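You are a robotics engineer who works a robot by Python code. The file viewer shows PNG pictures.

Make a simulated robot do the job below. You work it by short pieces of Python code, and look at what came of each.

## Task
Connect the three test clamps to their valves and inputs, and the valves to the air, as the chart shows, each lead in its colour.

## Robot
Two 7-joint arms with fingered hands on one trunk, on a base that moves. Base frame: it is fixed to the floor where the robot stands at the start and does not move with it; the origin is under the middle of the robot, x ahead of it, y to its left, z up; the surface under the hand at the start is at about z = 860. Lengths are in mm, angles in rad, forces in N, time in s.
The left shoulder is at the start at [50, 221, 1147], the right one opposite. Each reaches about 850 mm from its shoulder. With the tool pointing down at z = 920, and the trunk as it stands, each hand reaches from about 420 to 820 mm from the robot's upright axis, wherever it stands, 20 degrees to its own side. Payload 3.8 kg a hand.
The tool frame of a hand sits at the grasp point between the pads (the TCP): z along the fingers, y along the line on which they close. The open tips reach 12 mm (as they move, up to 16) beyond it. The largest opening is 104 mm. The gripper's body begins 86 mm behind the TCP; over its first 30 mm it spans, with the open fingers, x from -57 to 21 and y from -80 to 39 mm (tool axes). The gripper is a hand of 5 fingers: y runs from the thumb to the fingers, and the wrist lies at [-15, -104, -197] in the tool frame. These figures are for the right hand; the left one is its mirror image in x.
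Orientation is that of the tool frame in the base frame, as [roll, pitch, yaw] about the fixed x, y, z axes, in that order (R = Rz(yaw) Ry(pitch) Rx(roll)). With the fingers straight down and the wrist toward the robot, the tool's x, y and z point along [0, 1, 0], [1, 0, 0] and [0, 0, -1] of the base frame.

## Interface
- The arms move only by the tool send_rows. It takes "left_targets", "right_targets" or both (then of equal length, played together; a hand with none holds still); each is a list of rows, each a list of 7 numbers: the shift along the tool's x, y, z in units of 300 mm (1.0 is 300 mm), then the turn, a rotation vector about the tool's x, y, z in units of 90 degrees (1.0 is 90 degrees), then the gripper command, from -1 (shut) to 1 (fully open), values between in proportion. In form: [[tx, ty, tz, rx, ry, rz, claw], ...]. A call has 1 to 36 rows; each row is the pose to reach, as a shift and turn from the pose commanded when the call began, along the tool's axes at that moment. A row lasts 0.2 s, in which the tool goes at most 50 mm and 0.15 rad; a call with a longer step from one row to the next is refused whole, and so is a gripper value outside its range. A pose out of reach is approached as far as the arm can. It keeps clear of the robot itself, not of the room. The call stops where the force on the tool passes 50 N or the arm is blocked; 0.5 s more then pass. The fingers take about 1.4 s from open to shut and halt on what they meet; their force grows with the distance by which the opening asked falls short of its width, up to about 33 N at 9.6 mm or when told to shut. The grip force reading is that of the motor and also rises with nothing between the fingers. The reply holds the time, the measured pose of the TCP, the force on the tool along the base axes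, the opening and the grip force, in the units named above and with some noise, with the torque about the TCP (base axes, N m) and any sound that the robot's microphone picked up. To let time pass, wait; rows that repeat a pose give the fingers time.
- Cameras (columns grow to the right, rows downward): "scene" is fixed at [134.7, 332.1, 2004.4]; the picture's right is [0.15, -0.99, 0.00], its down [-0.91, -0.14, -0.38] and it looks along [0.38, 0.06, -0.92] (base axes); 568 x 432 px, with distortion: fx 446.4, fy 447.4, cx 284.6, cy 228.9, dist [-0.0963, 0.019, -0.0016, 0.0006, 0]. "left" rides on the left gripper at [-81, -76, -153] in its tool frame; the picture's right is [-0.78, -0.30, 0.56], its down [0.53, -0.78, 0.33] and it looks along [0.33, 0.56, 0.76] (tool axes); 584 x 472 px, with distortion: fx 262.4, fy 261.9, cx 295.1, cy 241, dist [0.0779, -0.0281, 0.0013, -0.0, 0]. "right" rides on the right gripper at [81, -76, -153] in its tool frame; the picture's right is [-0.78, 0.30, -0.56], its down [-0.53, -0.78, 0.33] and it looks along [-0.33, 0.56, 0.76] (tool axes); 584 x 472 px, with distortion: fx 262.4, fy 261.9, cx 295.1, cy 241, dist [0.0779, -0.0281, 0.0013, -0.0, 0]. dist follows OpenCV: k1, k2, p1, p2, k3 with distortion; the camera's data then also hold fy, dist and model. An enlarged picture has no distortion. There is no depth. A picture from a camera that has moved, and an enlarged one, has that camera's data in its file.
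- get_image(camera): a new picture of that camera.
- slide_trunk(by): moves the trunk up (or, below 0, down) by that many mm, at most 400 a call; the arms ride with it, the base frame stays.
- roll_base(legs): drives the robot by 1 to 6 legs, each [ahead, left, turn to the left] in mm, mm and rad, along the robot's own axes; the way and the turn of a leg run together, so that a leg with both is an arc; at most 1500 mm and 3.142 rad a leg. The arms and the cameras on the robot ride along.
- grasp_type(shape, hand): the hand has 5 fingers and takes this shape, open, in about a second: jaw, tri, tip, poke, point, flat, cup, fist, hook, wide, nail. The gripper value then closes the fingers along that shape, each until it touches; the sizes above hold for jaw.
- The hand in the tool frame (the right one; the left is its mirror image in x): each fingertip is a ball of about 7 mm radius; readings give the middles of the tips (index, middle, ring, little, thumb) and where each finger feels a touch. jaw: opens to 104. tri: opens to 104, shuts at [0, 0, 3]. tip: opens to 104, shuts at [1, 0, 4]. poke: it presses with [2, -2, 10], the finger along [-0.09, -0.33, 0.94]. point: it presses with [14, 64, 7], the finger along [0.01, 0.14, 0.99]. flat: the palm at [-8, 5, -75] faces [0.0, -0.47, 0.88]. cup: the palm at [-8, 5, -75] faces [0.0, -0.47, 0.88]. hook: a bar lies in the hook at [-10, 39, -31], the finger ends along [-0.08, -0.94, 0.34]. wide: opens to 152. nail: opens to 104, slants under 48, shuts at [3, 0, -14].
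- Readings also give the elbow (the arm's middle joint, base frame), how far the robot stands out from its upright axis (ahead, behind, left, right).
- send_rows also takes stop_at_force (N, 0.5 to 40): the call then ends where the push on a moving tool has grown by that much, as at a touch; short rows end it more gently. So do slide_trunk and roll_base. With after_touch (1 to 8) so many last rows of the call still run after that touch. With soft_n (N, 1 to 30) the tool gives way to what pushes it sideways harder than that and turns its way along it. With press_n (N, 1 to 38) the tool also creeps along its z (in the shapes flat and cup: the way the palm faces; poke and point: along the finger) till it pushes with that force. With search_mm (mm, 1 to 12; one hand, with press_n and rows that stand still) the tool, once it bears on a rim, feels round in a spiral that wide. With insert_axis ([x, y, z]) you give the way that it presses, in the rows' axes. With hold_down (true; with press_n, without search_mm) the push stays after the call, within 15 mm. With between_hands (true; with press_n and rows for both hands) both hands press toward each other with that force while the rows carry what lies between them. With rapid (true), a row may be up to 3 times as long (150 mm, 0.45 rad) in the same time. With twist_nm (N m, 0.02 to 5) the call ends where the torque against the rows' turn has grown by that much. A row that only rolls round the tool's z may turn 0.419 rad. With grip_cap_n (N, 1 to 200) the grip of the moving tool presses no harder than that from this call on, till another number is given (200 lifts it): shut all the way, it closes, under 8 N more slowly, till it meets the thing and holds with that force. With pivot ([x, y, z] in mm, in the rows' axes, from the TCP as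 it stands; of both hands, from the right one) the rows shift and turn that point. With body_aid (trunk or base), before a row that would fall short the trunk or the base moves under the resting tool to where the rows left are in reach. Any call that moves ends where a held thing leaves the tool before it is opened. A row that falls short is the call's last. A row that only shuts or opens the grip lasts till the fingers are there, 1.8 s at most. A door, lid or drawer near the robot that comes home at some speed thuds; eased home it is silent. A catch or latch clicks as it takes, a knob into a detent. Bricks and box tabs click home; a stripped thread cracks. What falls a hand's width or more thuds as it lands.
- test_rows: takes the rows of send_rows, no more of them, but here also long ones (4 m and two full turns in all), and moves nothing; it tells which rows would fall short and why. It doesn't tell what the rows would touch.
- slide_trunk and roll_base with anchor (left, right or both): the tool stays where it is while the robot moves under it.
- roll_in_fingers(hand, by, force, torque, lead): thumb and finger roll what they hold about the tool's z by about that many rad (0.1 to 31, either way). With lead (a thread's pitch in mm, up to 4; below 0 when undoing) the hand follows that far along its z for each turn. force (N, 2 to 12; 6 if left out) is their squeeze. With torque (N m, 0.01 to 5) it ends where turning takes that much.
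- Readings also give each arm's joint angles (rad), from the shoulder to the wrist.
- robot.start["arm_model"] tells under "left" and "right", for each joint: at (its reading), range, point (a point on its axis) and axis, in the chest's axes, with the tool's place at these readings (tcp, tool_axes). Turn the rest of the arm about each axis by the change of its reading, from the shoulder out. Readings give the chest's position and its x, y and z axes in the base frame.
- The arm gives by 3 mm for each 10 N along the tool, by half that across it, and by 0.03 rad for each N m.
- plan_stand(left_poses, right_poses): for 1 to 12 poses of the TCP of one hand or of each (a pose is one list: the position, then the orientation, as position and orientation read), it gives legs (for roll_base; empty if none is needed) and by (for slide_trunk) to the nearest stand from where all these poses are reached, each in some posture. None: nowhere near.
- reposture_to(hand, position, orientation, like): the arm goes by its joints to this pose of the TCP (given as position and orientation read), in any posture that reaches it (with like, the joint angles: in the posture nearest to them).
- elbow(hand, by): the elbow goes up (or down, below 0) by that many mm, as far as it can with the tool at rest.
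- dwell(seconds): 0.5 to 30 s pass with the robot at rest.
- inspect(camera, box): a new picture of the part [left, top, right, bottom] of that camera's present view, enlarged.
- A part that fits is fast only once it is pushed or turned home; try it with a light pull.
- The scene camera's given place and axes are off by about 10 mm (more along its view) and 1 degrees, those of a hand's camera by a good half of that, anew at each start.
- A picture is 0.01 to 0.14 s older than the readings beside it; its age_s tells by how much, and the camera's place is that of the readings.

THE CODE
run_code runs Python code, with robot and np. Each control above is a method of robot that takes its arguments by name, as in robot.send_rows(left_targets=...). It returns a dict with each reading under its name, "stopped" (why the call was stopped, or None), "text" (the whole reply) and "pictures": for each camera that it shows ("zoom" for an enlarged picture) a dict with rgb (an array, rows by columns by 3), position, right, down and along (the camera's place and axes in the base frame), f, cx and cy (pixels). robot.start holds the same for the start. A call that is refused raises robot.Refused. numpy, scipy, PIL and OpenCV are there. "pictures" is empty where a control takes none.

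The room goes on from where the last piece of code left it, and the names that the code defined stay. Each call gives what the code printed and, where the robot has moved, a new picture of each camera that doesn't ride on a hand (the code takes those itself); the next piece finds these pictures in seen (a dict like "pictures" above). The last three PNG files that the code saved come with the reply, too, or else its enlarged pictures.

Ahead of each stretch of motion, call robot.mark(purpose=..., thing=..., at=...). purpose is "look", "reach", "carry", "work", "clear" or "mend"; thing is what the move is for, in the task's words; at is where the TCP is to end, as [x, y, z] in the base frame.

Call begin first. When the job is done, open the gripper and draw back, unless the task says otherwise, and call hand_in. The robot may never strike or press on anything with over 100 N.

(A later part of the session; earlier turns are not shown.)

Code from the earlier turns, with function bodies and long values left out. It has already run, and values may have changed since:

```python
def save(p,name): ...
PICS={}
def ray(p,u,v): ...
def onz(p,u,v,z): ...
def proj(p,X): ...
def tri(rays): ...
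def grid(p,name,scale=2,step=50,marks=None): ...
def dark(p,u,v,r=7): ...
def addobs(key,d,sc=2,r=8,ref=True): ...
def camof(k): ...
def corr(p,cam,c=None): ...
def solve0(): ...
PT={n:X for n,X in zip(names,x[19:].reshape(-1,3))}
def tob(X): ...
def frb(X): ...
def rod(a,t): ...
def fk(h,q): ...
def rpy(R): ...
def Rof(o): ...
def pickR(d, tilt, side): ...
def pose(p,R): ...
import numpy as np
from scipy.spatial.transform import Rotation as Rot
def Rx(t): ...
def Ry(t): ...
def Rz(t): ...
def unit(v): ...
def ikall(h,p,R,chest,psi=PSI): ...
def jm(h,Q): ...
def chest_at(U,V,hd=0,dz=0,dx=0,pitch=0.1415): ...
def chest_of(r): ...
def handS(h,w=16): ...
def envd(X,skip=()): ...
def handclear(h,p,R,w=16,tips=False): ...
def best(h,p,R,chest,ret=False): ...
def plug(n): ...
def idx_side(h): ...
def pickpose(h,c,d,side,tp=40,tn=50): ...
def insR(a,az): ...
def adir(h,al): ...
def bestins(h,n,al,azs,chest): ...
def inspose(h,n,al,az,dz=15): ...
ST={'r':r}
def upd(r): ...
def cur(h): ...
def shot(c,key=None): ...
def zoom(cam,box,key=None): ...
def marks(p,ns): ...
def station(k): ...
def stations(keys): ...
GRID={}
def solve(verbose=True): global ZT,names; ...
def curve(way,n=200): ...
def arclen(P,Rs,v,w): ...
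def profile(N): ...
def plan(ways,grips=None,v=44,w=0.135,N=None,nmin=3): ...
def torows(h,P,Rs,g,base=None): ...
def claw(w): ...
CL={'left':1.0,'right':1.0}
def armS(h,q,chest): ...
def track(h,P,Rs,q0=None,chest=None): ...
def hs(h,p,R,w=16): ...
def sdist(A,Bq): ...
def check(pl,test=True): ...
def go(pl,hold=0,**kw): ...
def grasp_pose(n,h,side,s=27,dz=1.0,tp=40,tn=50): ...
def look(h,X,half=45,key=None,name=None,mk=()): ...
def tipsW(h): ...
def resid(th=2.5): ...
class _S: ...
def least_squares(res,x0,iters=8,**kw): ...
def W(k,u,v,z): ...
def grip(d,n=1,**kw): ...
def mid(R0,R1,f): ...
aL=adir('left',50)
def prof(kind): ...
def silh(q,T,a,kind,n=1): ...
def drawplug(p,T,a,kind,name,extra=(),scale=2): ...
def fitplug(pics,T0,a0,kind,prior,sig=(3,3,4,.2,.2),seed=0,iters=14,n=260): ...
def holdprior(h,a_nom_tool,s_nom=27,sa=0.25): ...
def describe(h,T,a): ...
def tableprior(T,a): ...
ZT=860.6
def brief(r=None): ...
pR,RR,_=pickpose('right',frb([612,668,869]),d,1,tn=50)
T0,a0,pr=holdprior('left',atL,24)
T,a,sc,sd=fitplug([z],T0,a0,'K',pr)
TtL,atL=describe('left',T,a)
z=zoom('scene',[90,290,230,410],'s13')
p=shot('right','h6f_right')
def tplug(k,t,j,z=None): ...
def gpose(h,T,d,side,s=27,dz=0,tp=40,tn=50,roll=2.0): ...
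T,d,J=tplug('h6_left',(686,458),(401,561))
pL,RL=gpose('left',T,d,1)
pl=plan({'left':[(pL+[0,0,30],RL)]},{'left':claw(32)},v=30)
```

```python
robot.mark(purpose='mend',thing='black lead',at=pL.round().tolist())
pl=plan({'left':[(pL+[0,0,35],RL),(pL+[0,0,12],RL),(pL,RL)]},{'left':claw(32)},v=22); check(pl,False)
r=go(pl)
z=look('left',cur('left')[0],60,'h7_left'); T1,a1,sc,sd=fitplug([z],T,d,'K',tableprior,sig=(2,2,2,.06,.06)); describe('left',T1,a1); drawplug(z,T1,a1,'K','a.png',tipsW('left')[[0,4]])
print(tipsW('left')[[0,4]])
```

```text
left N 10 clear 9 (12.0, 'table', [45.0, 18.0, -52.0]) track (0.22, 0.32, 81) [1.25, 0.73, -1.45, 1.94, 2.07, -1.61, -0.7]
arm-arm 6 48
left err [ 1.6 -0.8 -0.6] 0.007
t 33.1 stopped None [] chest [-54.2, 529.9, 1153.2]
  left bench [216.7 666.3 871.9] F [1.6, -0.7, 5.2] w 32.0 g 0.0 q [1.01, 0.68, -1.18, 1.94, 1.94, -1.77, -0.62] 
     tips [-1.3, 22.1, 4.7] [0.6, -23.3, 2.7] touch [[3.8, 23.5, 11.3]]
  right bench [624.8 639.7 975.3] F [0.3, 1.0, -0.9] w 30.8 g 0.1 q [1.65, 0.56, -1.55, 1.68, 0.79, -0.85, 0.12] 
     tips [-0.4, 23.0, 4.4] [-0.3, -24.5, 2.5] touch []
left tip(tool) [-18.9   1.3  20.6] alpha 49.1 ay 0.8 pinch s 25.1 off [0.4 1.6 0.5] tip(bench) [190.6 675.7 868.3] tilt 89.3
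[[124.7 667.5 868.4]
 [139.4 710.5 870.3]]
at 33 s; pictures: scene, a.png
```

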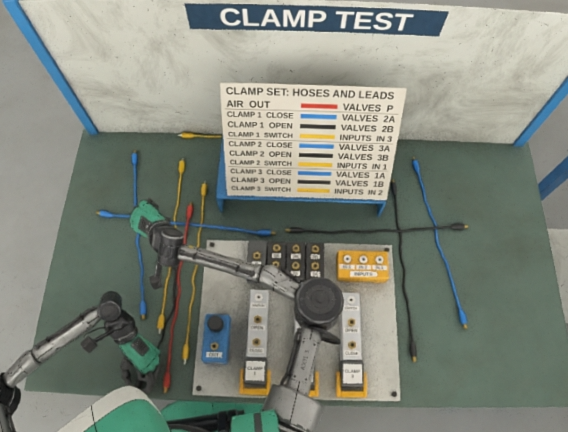

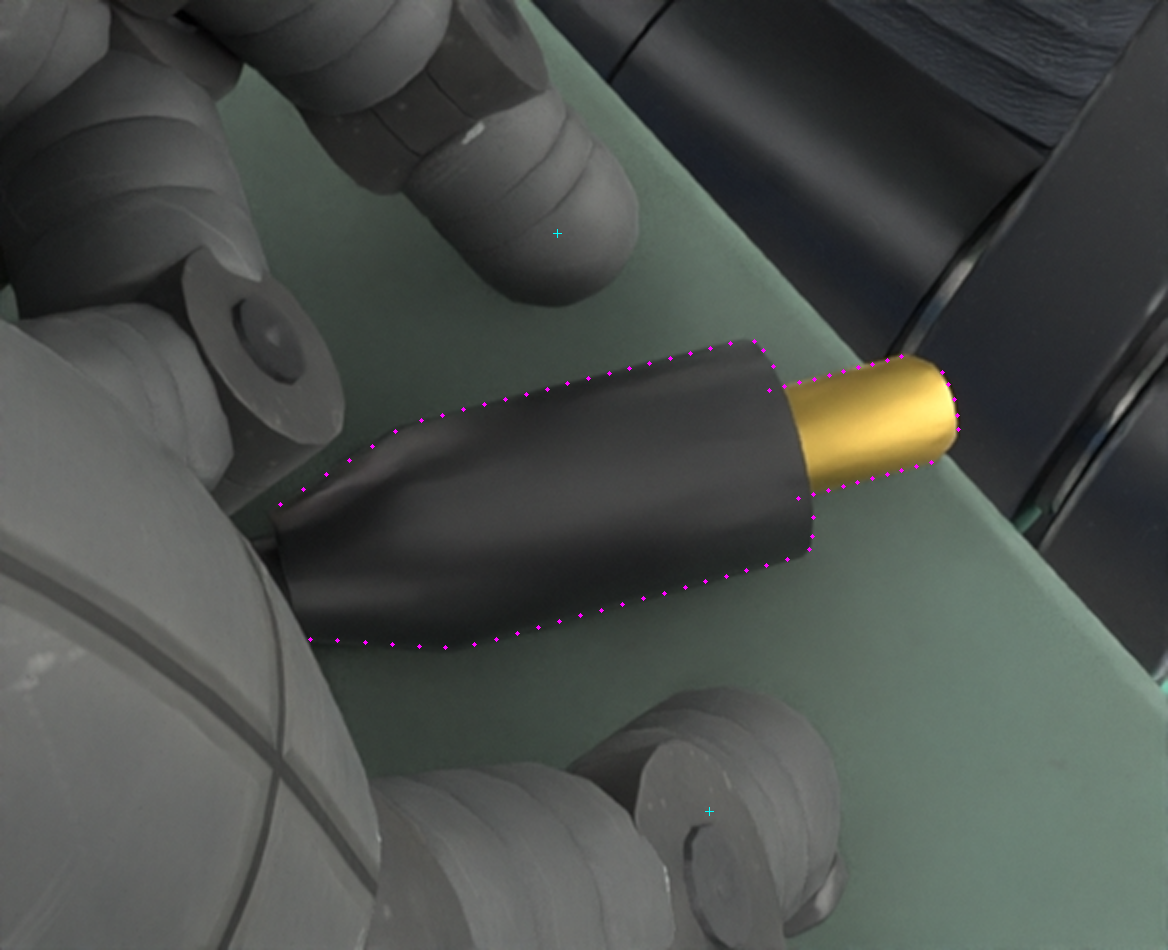

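```python
def hold(h,a_nom,kind,name=None,s_nom=26,key=None,sa=0.25):
    z=look(h,cur(h)[0],60,key); T0,a0,pr=holdprior(h,a_nom,s_nom,sa); T,a,sc,sd=fitplug([z],T0,a0,kind,pr); print('score %.0f'%sc,end=' '); out=describe(h,T,a)
    if name: drawplug(z,T,a,kind,name,tipsW(h)[[0,4]])
    return out
def brief1(h,r=None):
    r=r or ST['r']; print('t',r['time'],r['stopped'],[l for l in r['text'].split('\n') if l.startswith('heard')],h,tob(r[h+'_position']),'F',r[h+'_ft_force'],'w',r[h+'_width'],'g',r[h+'_grip_force'],'tips',r[h+'_fingertips'][0],r[h+'_fingertips'][4],'touch',[t for t in (r.get(h+'_touch') or []) if t is not None])
r=upd(robot.send_rows(left_targets=[[0,0,0,0,0,0,-1]],grip_cap_n=8)); CL['left']=-1; brief1('left')
p,R=cur('left'); pl=plan({'left':[(p+[0,0,10],R)]},v=5)
r=upd(robot.send_rows(left_targets=torows('left',*pl['left']))); brief1('left')
z0=look('left',cur('left')[0],60,'h8a'); S0=dict(ST)
r=upd(robot.dwell(seconds=5)); brief1('left')
TtL,atL=hold('left',aL,'K','b.png')
S1=dict(ST); ST.update(S0); T0,a0,pr=holdprior('left',aL,26); T,a,sc,sd=fitplug([z0],T0,a0,'K',pr); describe('left',T,a); drawplug(z0,T,a,'K','a.png'); ST.update(S1)
```

```text
t 34.8 None [] left [216.4 666.3 871.7] F [0.2, -1.9, 3.9] w 10.1 g 7.4 tips [-0.9, 11.0, 3.2] [-0.6, -14.1, 2.6] touch [[0.7, 7.7, 7.0], [0.5, -9.1, 2.6]]
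t 36.1 None [] left [217.  665.8 881.6] F [-1.3, 0.2, 0.3] w 9.0 g 3.8 tips [-1.7, 11.4, 4.7] [-1.2, -15.2, 3.5] touch [[0.4, 6.3, 6.3], [1.0, -9.3, 4.3]]
t 41.1 None [] left [216.9 665.6 881.4] F [-0.2, -0.2, 0.0] w 10.4 g 3.6 tips [-1.7, 11.4, 4.7] [-0.6, -14.7, 2.8] touch [[0.0, 7.0, 5.1], [-0.1, -8.6, 4.6]]
score 40 left tip(tool) [-19.4  -1.9  20.2] alpha 52.7 ay -0.4 pinch s 24.5 off [ 1.2 -0.1  1.6] tip(bench) [191.8 678.1 878.5] tilt 92.8
left tip(tool) [-18.8  -2.4  20.9] alpha 50.0 ay -1.3 pinch s 24.1 off [1.2 0.1 1.4] tip(bench) [192.2 678.6 877.7] tilt 90.2
at 41 s; pictures: scene, b.png, a.png
```

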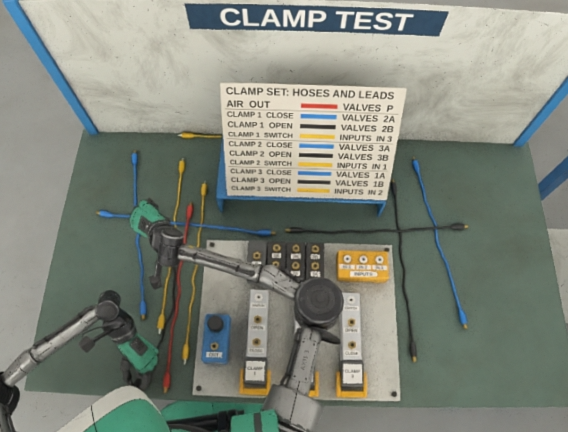

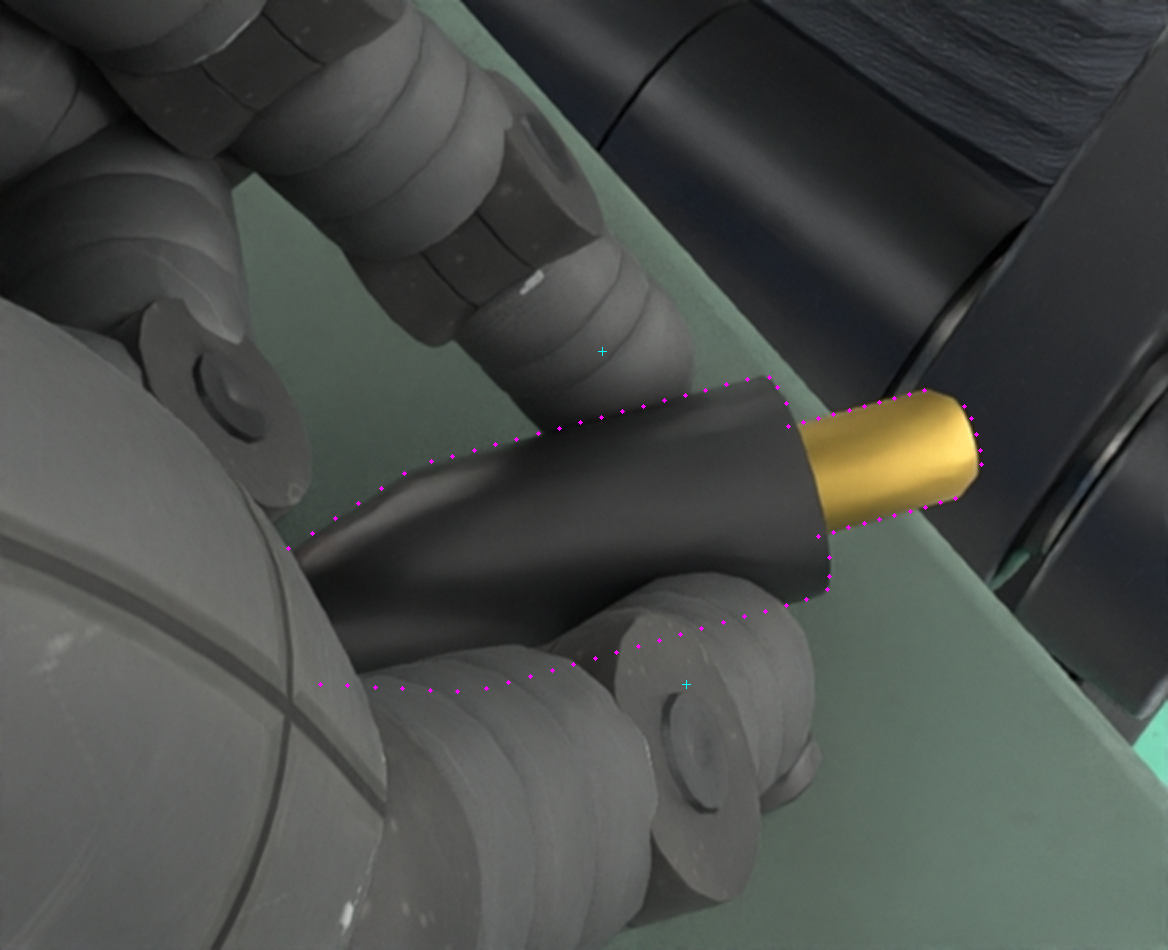

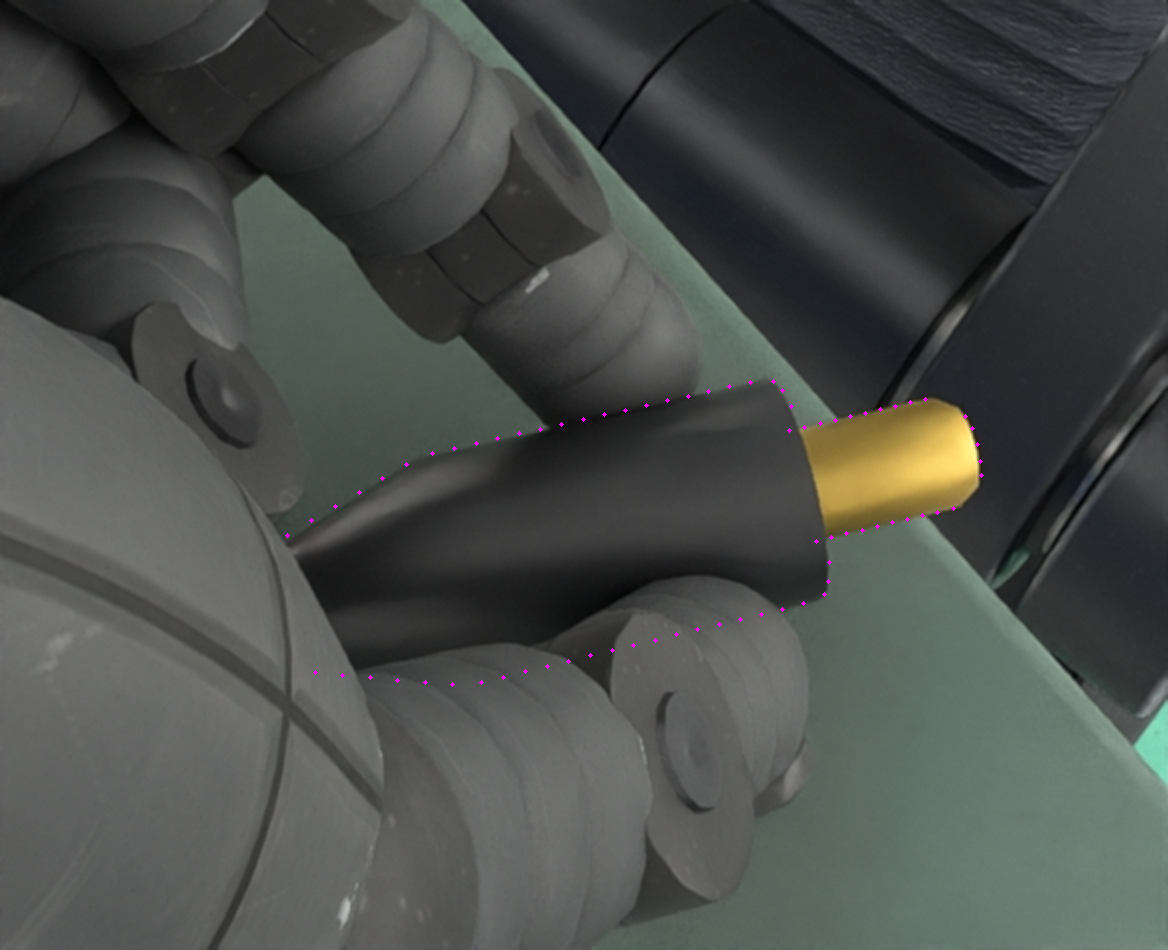

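```python
p,R=cur('left'); pl=plan({'left':[(p+frb([30,5,5]),R)]},v=12)
r=upd(robot.send_rows(left_targets=torows('left',*pl['left']),grip_cap_n=18)); brief1('left')
z0=look('left',cur('left')[0],60,'h9a'); S0=dict(ST)
r=upd(robot.dwell(seconds=4)); brief1('left')
TtL,atL=hold('left',aL,'K','b.png')
S1=dict(ST); ST.update(S0); T0,a0,pr=holdprior('left',aL,26); T,a,sc,sd=fitplug([z0],T0,a0,'K',pr); describe('left',T,a); ST.update(S1)
```

```text
t 42.4 None [] left [246.6 670.8 885.6] F [-0.5, 0.7, 0.2] w 7.9 g 8.0 tips [-0.5, 11.3, 5.2] [-0.3, -13.8, 2.3] touch [[-0.1, 6.7, 5.1], [0.8, -9.2, 4.1]]
t 46.4 None [] left [246.5 670.9 885.6] F [0.5, -0.5, -0.9] w 7.9 g 8.1 tips [-0.5, 11.3, 5.2] [-0.3, -13.8, 2.3] touch [[-1.0, 7.2, 4.9], [0.9, -7.8, 4.1]]
score 39 left tip(tool) [-18.2  -2.7  20.4] alpha 52.1 ay -2.5 pinch s 24.3 off [ 1.4 -0.4  1.7] tip(bench) [222.5 683.8 881.8] tilt 92.2
left tip(tool) [-18.   -2.8  20.8] alpha 51.9 ay -2.7 pinch s 24.4 off [ 1.6 -0.4  2. ] tip(bench) [222.7 683.8 881.4] tilt 92.1
at 46 s; pictures: scene, b.png
```

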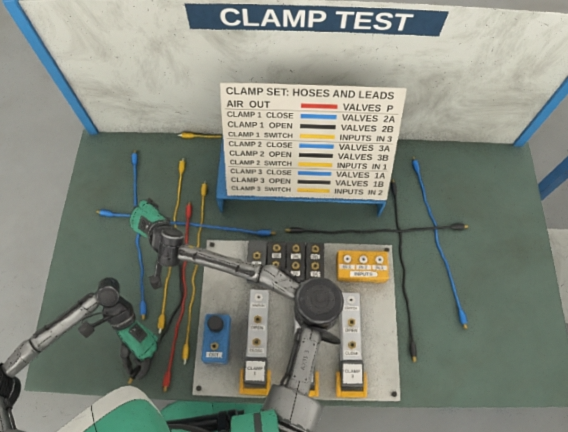

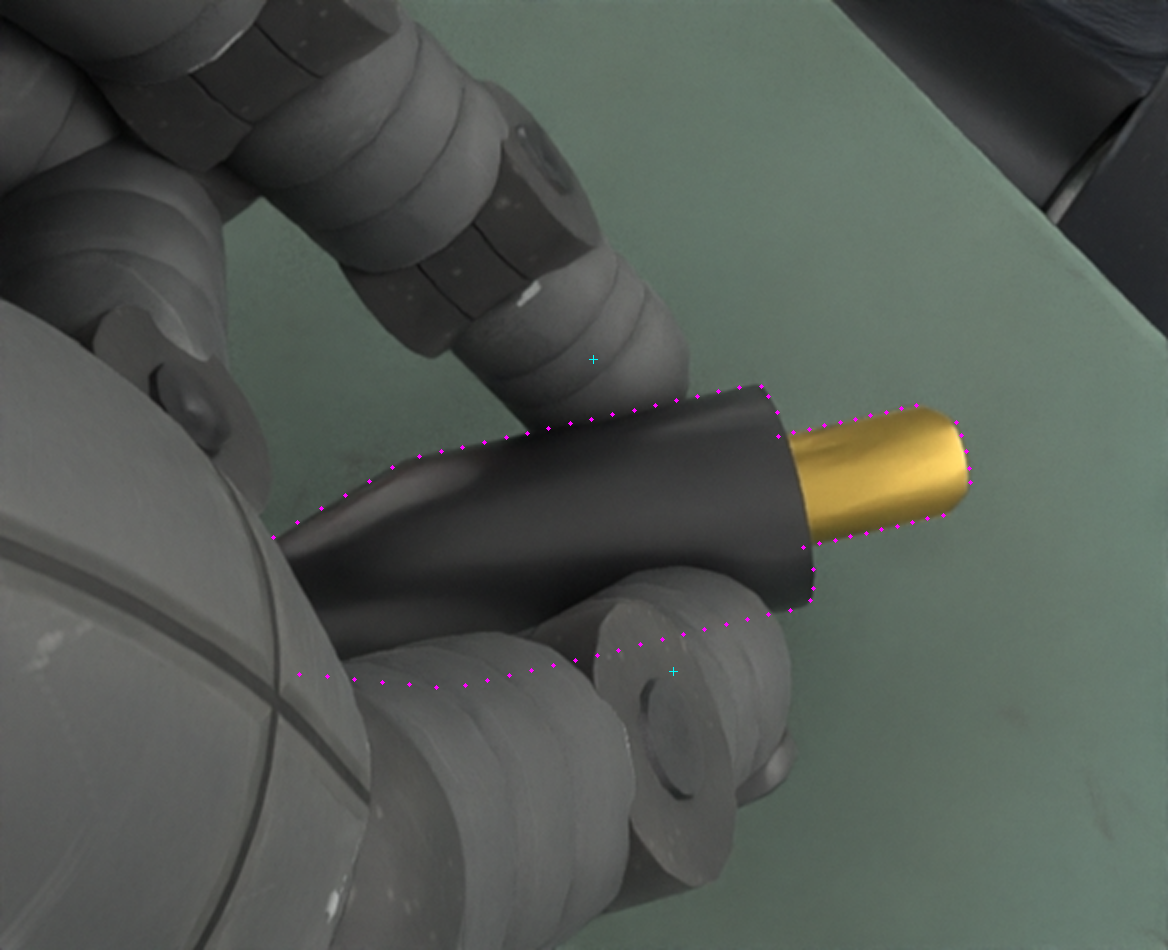

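```python
z=look('right',frb([625,675,875]),75,'h10_right','a.png')
```

```text
at 46 s; pictures: a.png
```

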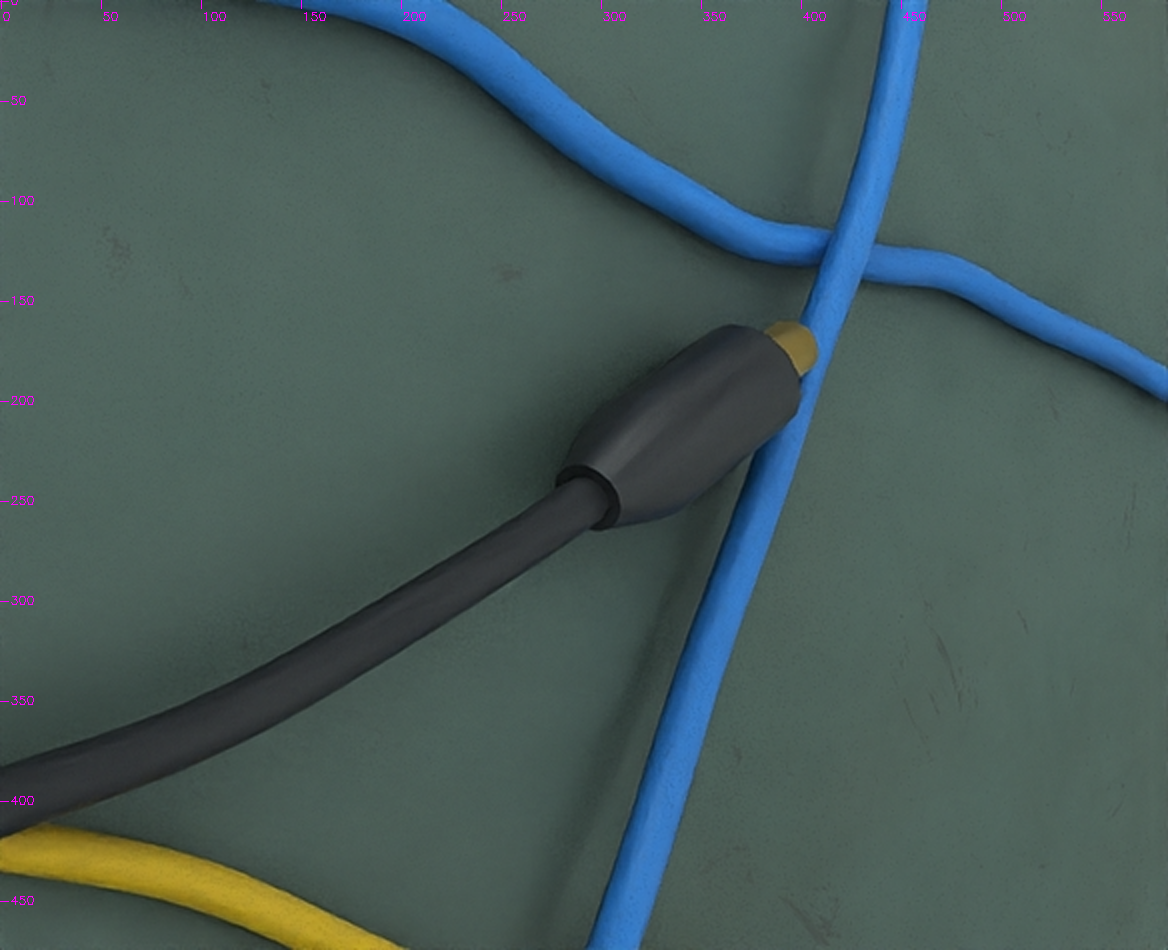

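```python
T,d,J=tplug('h10_right',(793,345),(588,497))
print([tob(W('h10_right',u,v,ZT+10)) for u,v in ((815,330),(760,490),(690,690))])
T1,a1,sc,sd=fitplug([PICS['h10_right']],T,d,'K',tableprior,sig=(1.5,1.5,2,.05,.05)); print(tob(T1),tob(a1).round(2).tolist(),sc); drawplug(PICS['h10_right'],T1,a1,'K','a.png')
pR,RR=gpose('right',T1,unit(a1*[1,1,0]),1,roll=1.0,dz=0.5); print(tob(pR+RR@[0,23,3.5]),tob(pR+RR@[0,-23,3.5]),tob(pR+RR@[81,-80,-160]))
pl=plan({'right':[(pR+[0,0,35],RR),(pR+[0,0,12],RR),(pR,RR)]},{'right':claw(30)},v=22); check(pl)
```

```text
plug [665.2 710.6 868.6] [634.  676.4 868.6] len 46.2 az 48
[array([666.7, 713.4, 870.6]), array([662.3, 687.8, 870.6]), array([657.2, 658.8, 870.6])]
[666.3 711.7 868.5] [0.68, 0.73, -0.0] 23.138588913298403
[630.8 707.8 868.7] [664.5 676.5 869.5] [585.5 508.1 913.5]
right N 14 clear 13 (15.1, 'table', [2.0, 34.09090909090909, -24.0]) track (0.82, 0.41, 51) [1.18, 0.22, -0.9, 0.9, 1.73, -1.06, -2.27]
arm-arm 0 43
every row is in reach
right fingertips at the last pose, as now bent (base frame): [[540.0, 779.0, 868.0], [542.0, 737.0, 908.0], [546.0, 739.0, 926.0], [549.0, 739.0, 939.0], [578.0, 750.0, 870.0]]
at 46 s; pictures: scene, a.png
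```

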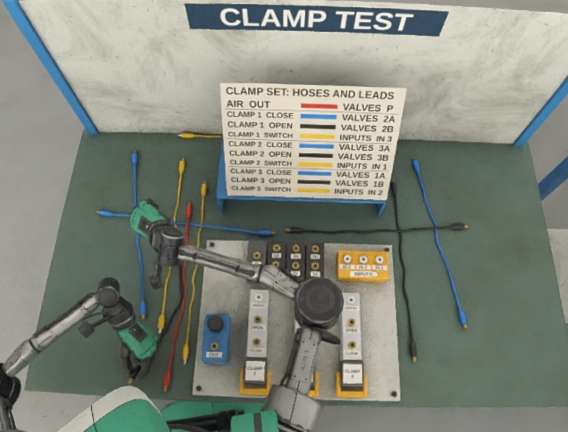

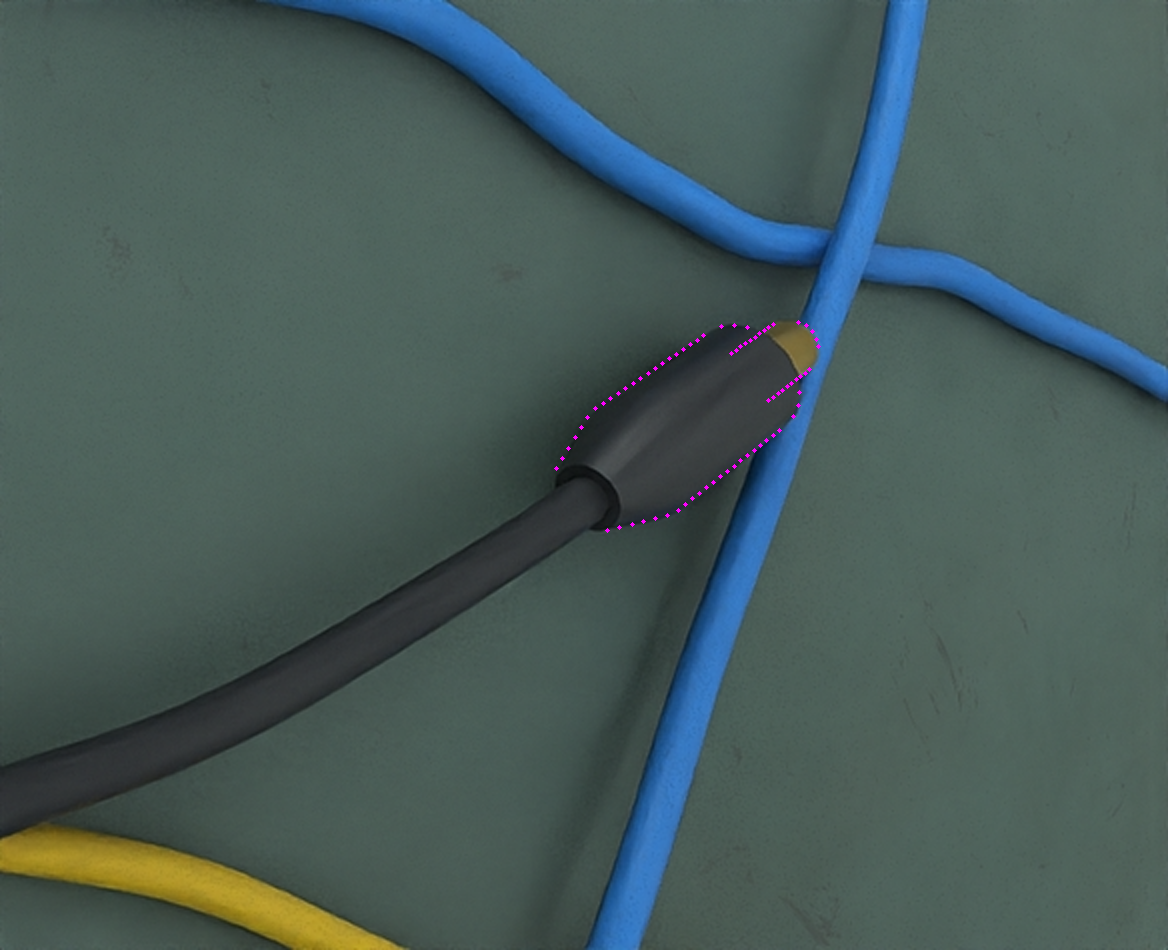

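```python
def tippose(Tt,at,X,az):
    R=insR(at,az); return np.array(X)-R@Tt,R
for az in (120,135,150):
    p1,R1=tippose(TtL,atL,PT['C1O']+[0,0,18],az); p0,R0=cur('left')
    pl=plan({'left':[(p0+frb([8,-5,35]),mid(R0,R1,0.08)),(frb([320,560,1000]),mid(R0,R1,0.6)),(p1+frb([-10,30,30]),mid(R0,R1,0.95)),(p1,R1)],'right':[(cur('right')[0]+frb([15,-10,110]),cur('right')[1])]},v=30,w=0.11); print(az); check(pl)
```

```text
120
left N 19 clear 18 (33.6, 'knob', [-2.0, -40.0, -45.0]) track (0.28, 0.26, 78) [1.39, 0.29, -1.4, 1.77, 1.96, -0.8, -1.88]
right N 19 clear 0 (99.0, 'table', [0.0, 24.0, 3.0]) track (0.01, 0.84, 90) [1.82, 0.56, -1.46, 1.6, 1.08, -0.95, -0.08]
arm-arm 15 -5
every row is in reach
left fingertips at the last pose, as now bent (base frame): [[325.0, 412.0, 964.0], [309.0, 457.0, 1010.0], [314.0, 454.0, 1027.0], [317.0, 452.0, 1040.0], [343.0, 429.0, 965.0]]
right fingertips at the last pose, as now bent (base frame): [[564.0, 725.0, 1084.0], [536.0, 697.0, 1127.0], [543.0, 691.0, 1143.0], [547.0, 687.0, 1155.0], [556.0, 678.0, 1080.0]]
135
left N 19 clear 18 (32.6, 'knob', [-2.0, -40.0, -45.0]) track (0.27, 0.27, 78) [1.36, 0.33, -1.42, 1.95, 1.48, -0.65, -1.33]
right N 19 clear 0 (99.0, 'table', [0.0, 24.0, 3.0]) track (0.01, 0.84, 90) [1.82, 0.56, -1.46, 1.6, 1.08, -0.95, -0.08]
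arm-arm 0 40
every row is in reach
left fingertips at the last pose, as now bent (base frame): [[327.0, 410.0, 964.0], [300.0, 449.0, 1010.0], [305.0, 447.0, 1027.0], [309.0, 446.0, 1040.0], [341.0, 430.0, 965.0]]
right fingertips at the last pose, as now bent (base frame): [[564.0, 725.0, 1084.0], [536.0, 697.0, 1127.0], [543.0, 691.0, 1143.0], [547.0, 687.0, 1155.0], [556.0, 678.0, 1080.0]]
150
left N 19 clear 18 (33.8, 'knob', [-2.0, -40.0, -45.0]) track (0.41, 0.27, 72) [1.25, 0.29, -1.38, 2.07, 0.89, -0.76, -0.76]
right N 19 clear 0 (99.0, 'table', [0.0, 24.0, 3.0]) track (0.01, 0.84, 90) [1.82, 0.56, -1.46, 1.6, 1.08, -0.95, -0.08]
arm-arm 0 40
every row is in reach
left fingertips at the last pose, as now bent (base frame): [[329.0, 408.0, 965.0], [294.0, 439.0, 1010.0], [299.0, 438.0, 1027.0], [303.0, 439.0, 1040.0], [338.0, 431.0, 965.0]]
right fingertips at the last pose, as now bent (base frame): [[564.0, 725.0, 1084.0], [536.0, 697.0, 1127.0], [543.0, 691.0, 1143.0], [547.0, 687.0, 1155.0], [556.0, 678.0, 1080.0]]
at 46 s; pictures: scene
```

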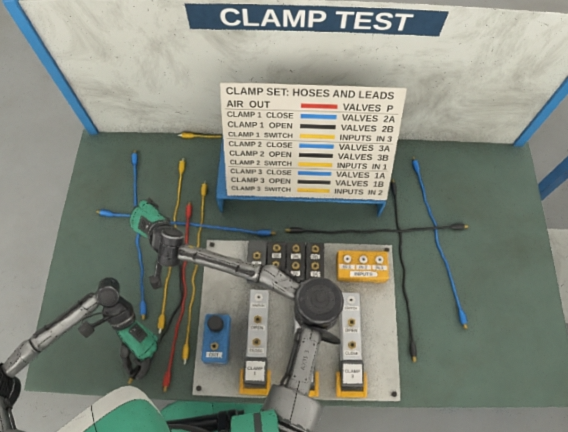

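```python
az=140; p1,R1=tippose(TtL,atL,PT['C1O']+[0,0,18],az); p0,R0=cur('left')
pl=plan({'left':[(p0+frb([8,-5,35]),mid(R0,R1,0.08)),(frb([320,560,1000]),mid(R0,R1,0.6)),(p1+frb([-10,30,30]),mid(R0,R1,0.95)),(p1,R1)],'right':[(cur('right')[0]+frb([15,-10,110]),cur('right')[1])]},v=30,w=0.11)
robot.mark(purpose='carry',thing='black lead',at=(p1-[0,0,31]).round().tolist())
r=go(pl)
TtL,atL=hold('left',atL,'K','a.png',s_nom=24,key='h11_left')
p=shot('left','h11f'); grid(p,'b.png',marks=marks(p,list(GRID)+['AIR']))
zs=look('scene',PT['C1O']+[0,0,30],45,'s14'); p,R=cur('left'); drawplug(zs,p+R@TtL,R@atL,'K','c.png',['C1O','C1C','C1S'])
```

```text
left err [ 1.4 -2.2 -0.8] 0.005
right err [0.  1.3 1.3] 0.0
t 50.7 stopped None [] chest [-54.0, 530.0, 1153.3]
  left bench [377.9 379.1 966.9] F [-0.1, 0.0, -1.0] w 8.0 g 8.3 q [1.05, 0.26, -1.18, 2.01, 1.17, -0.89, -1.23] 
     tips [-1.1, 11.2, 3.5] [-2.6, -14.5, 3.5] touch [[-0.2, 6.8, 5.4], [-0.6, -9.1, 3.8]]
  right bench [ 639.8  628.5 1083.7] F [0.4, 0.7, 0.6] w 30.8 g 0.1 q [1.82, 0.56, -1.45, 1.6, 1.08, -0.95, -0.07] 
     tips [-0.4, 23.0, 4.4] [-0.3, -24.5, 2.5] touch []
score 42 left tip(tool) [-24.1   1.8  15.8] alpha 67.4 ay 7.1 pinch s 25.5 off [1.1 0.3 2.6] tip(bench) [374.2 378.1 938.3] tilt 18.0
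at 51 s; pictures: scene, a.png, b.png, c.png
```

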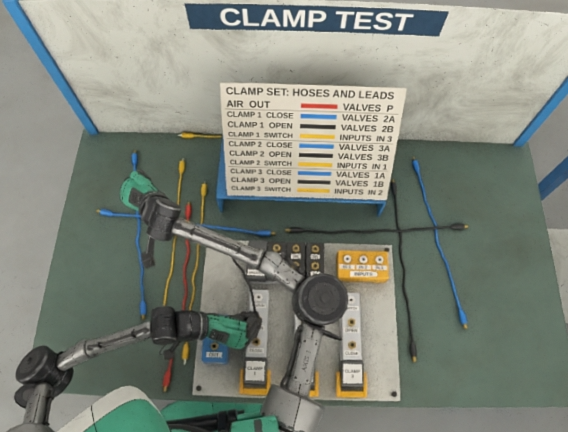

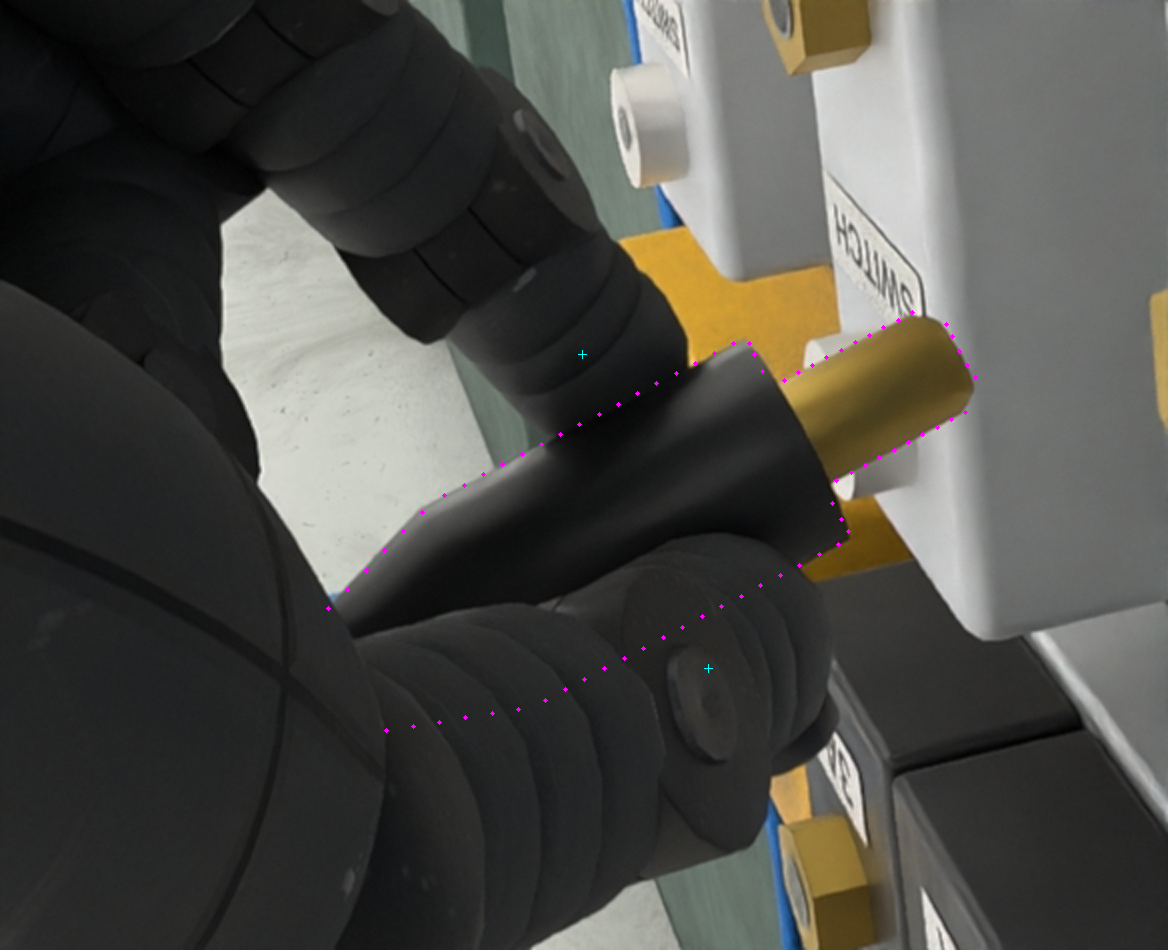

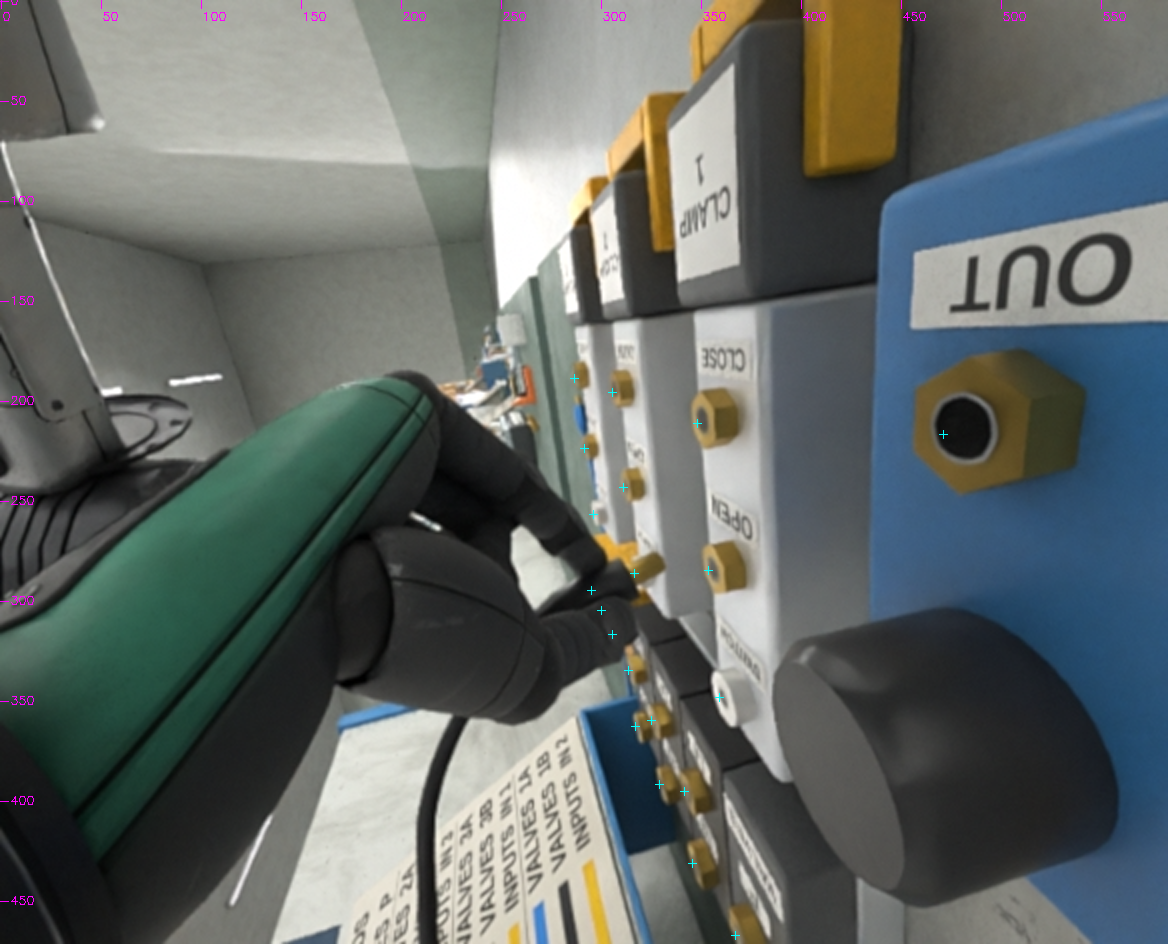

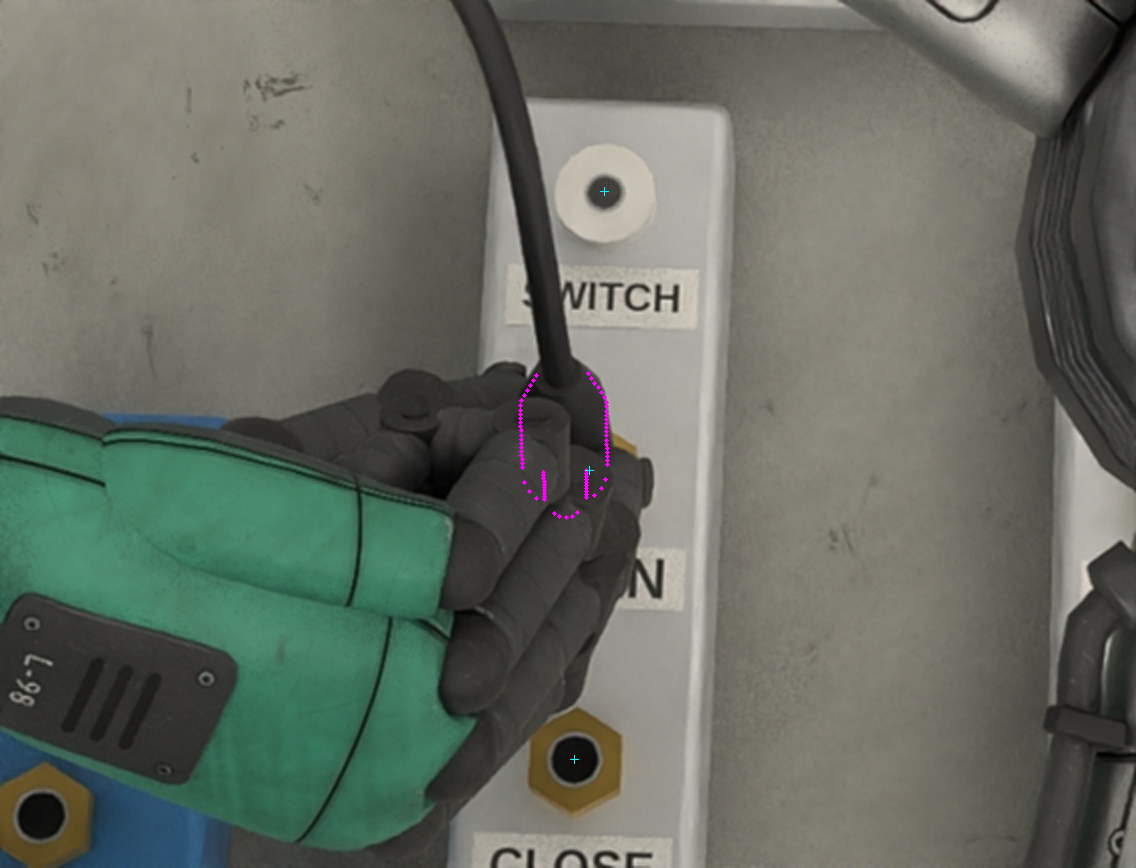

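```python
z=zoom('left',[270,170,400,310],'l7'); grid(z,'a.png',marks=marks(z,list(GRID)))
z=zoom('left',[290,300,420,450],'l8'); grid(z,'b.png',marks=marks(z,list(GRID)))
z=zoom('left',[440,160,560,260],'l9'); grid(z,'c.png',marks=marks(z,['AIR']))
```

```text
at 51 s; pictures: a.png, b.png, c.png
```

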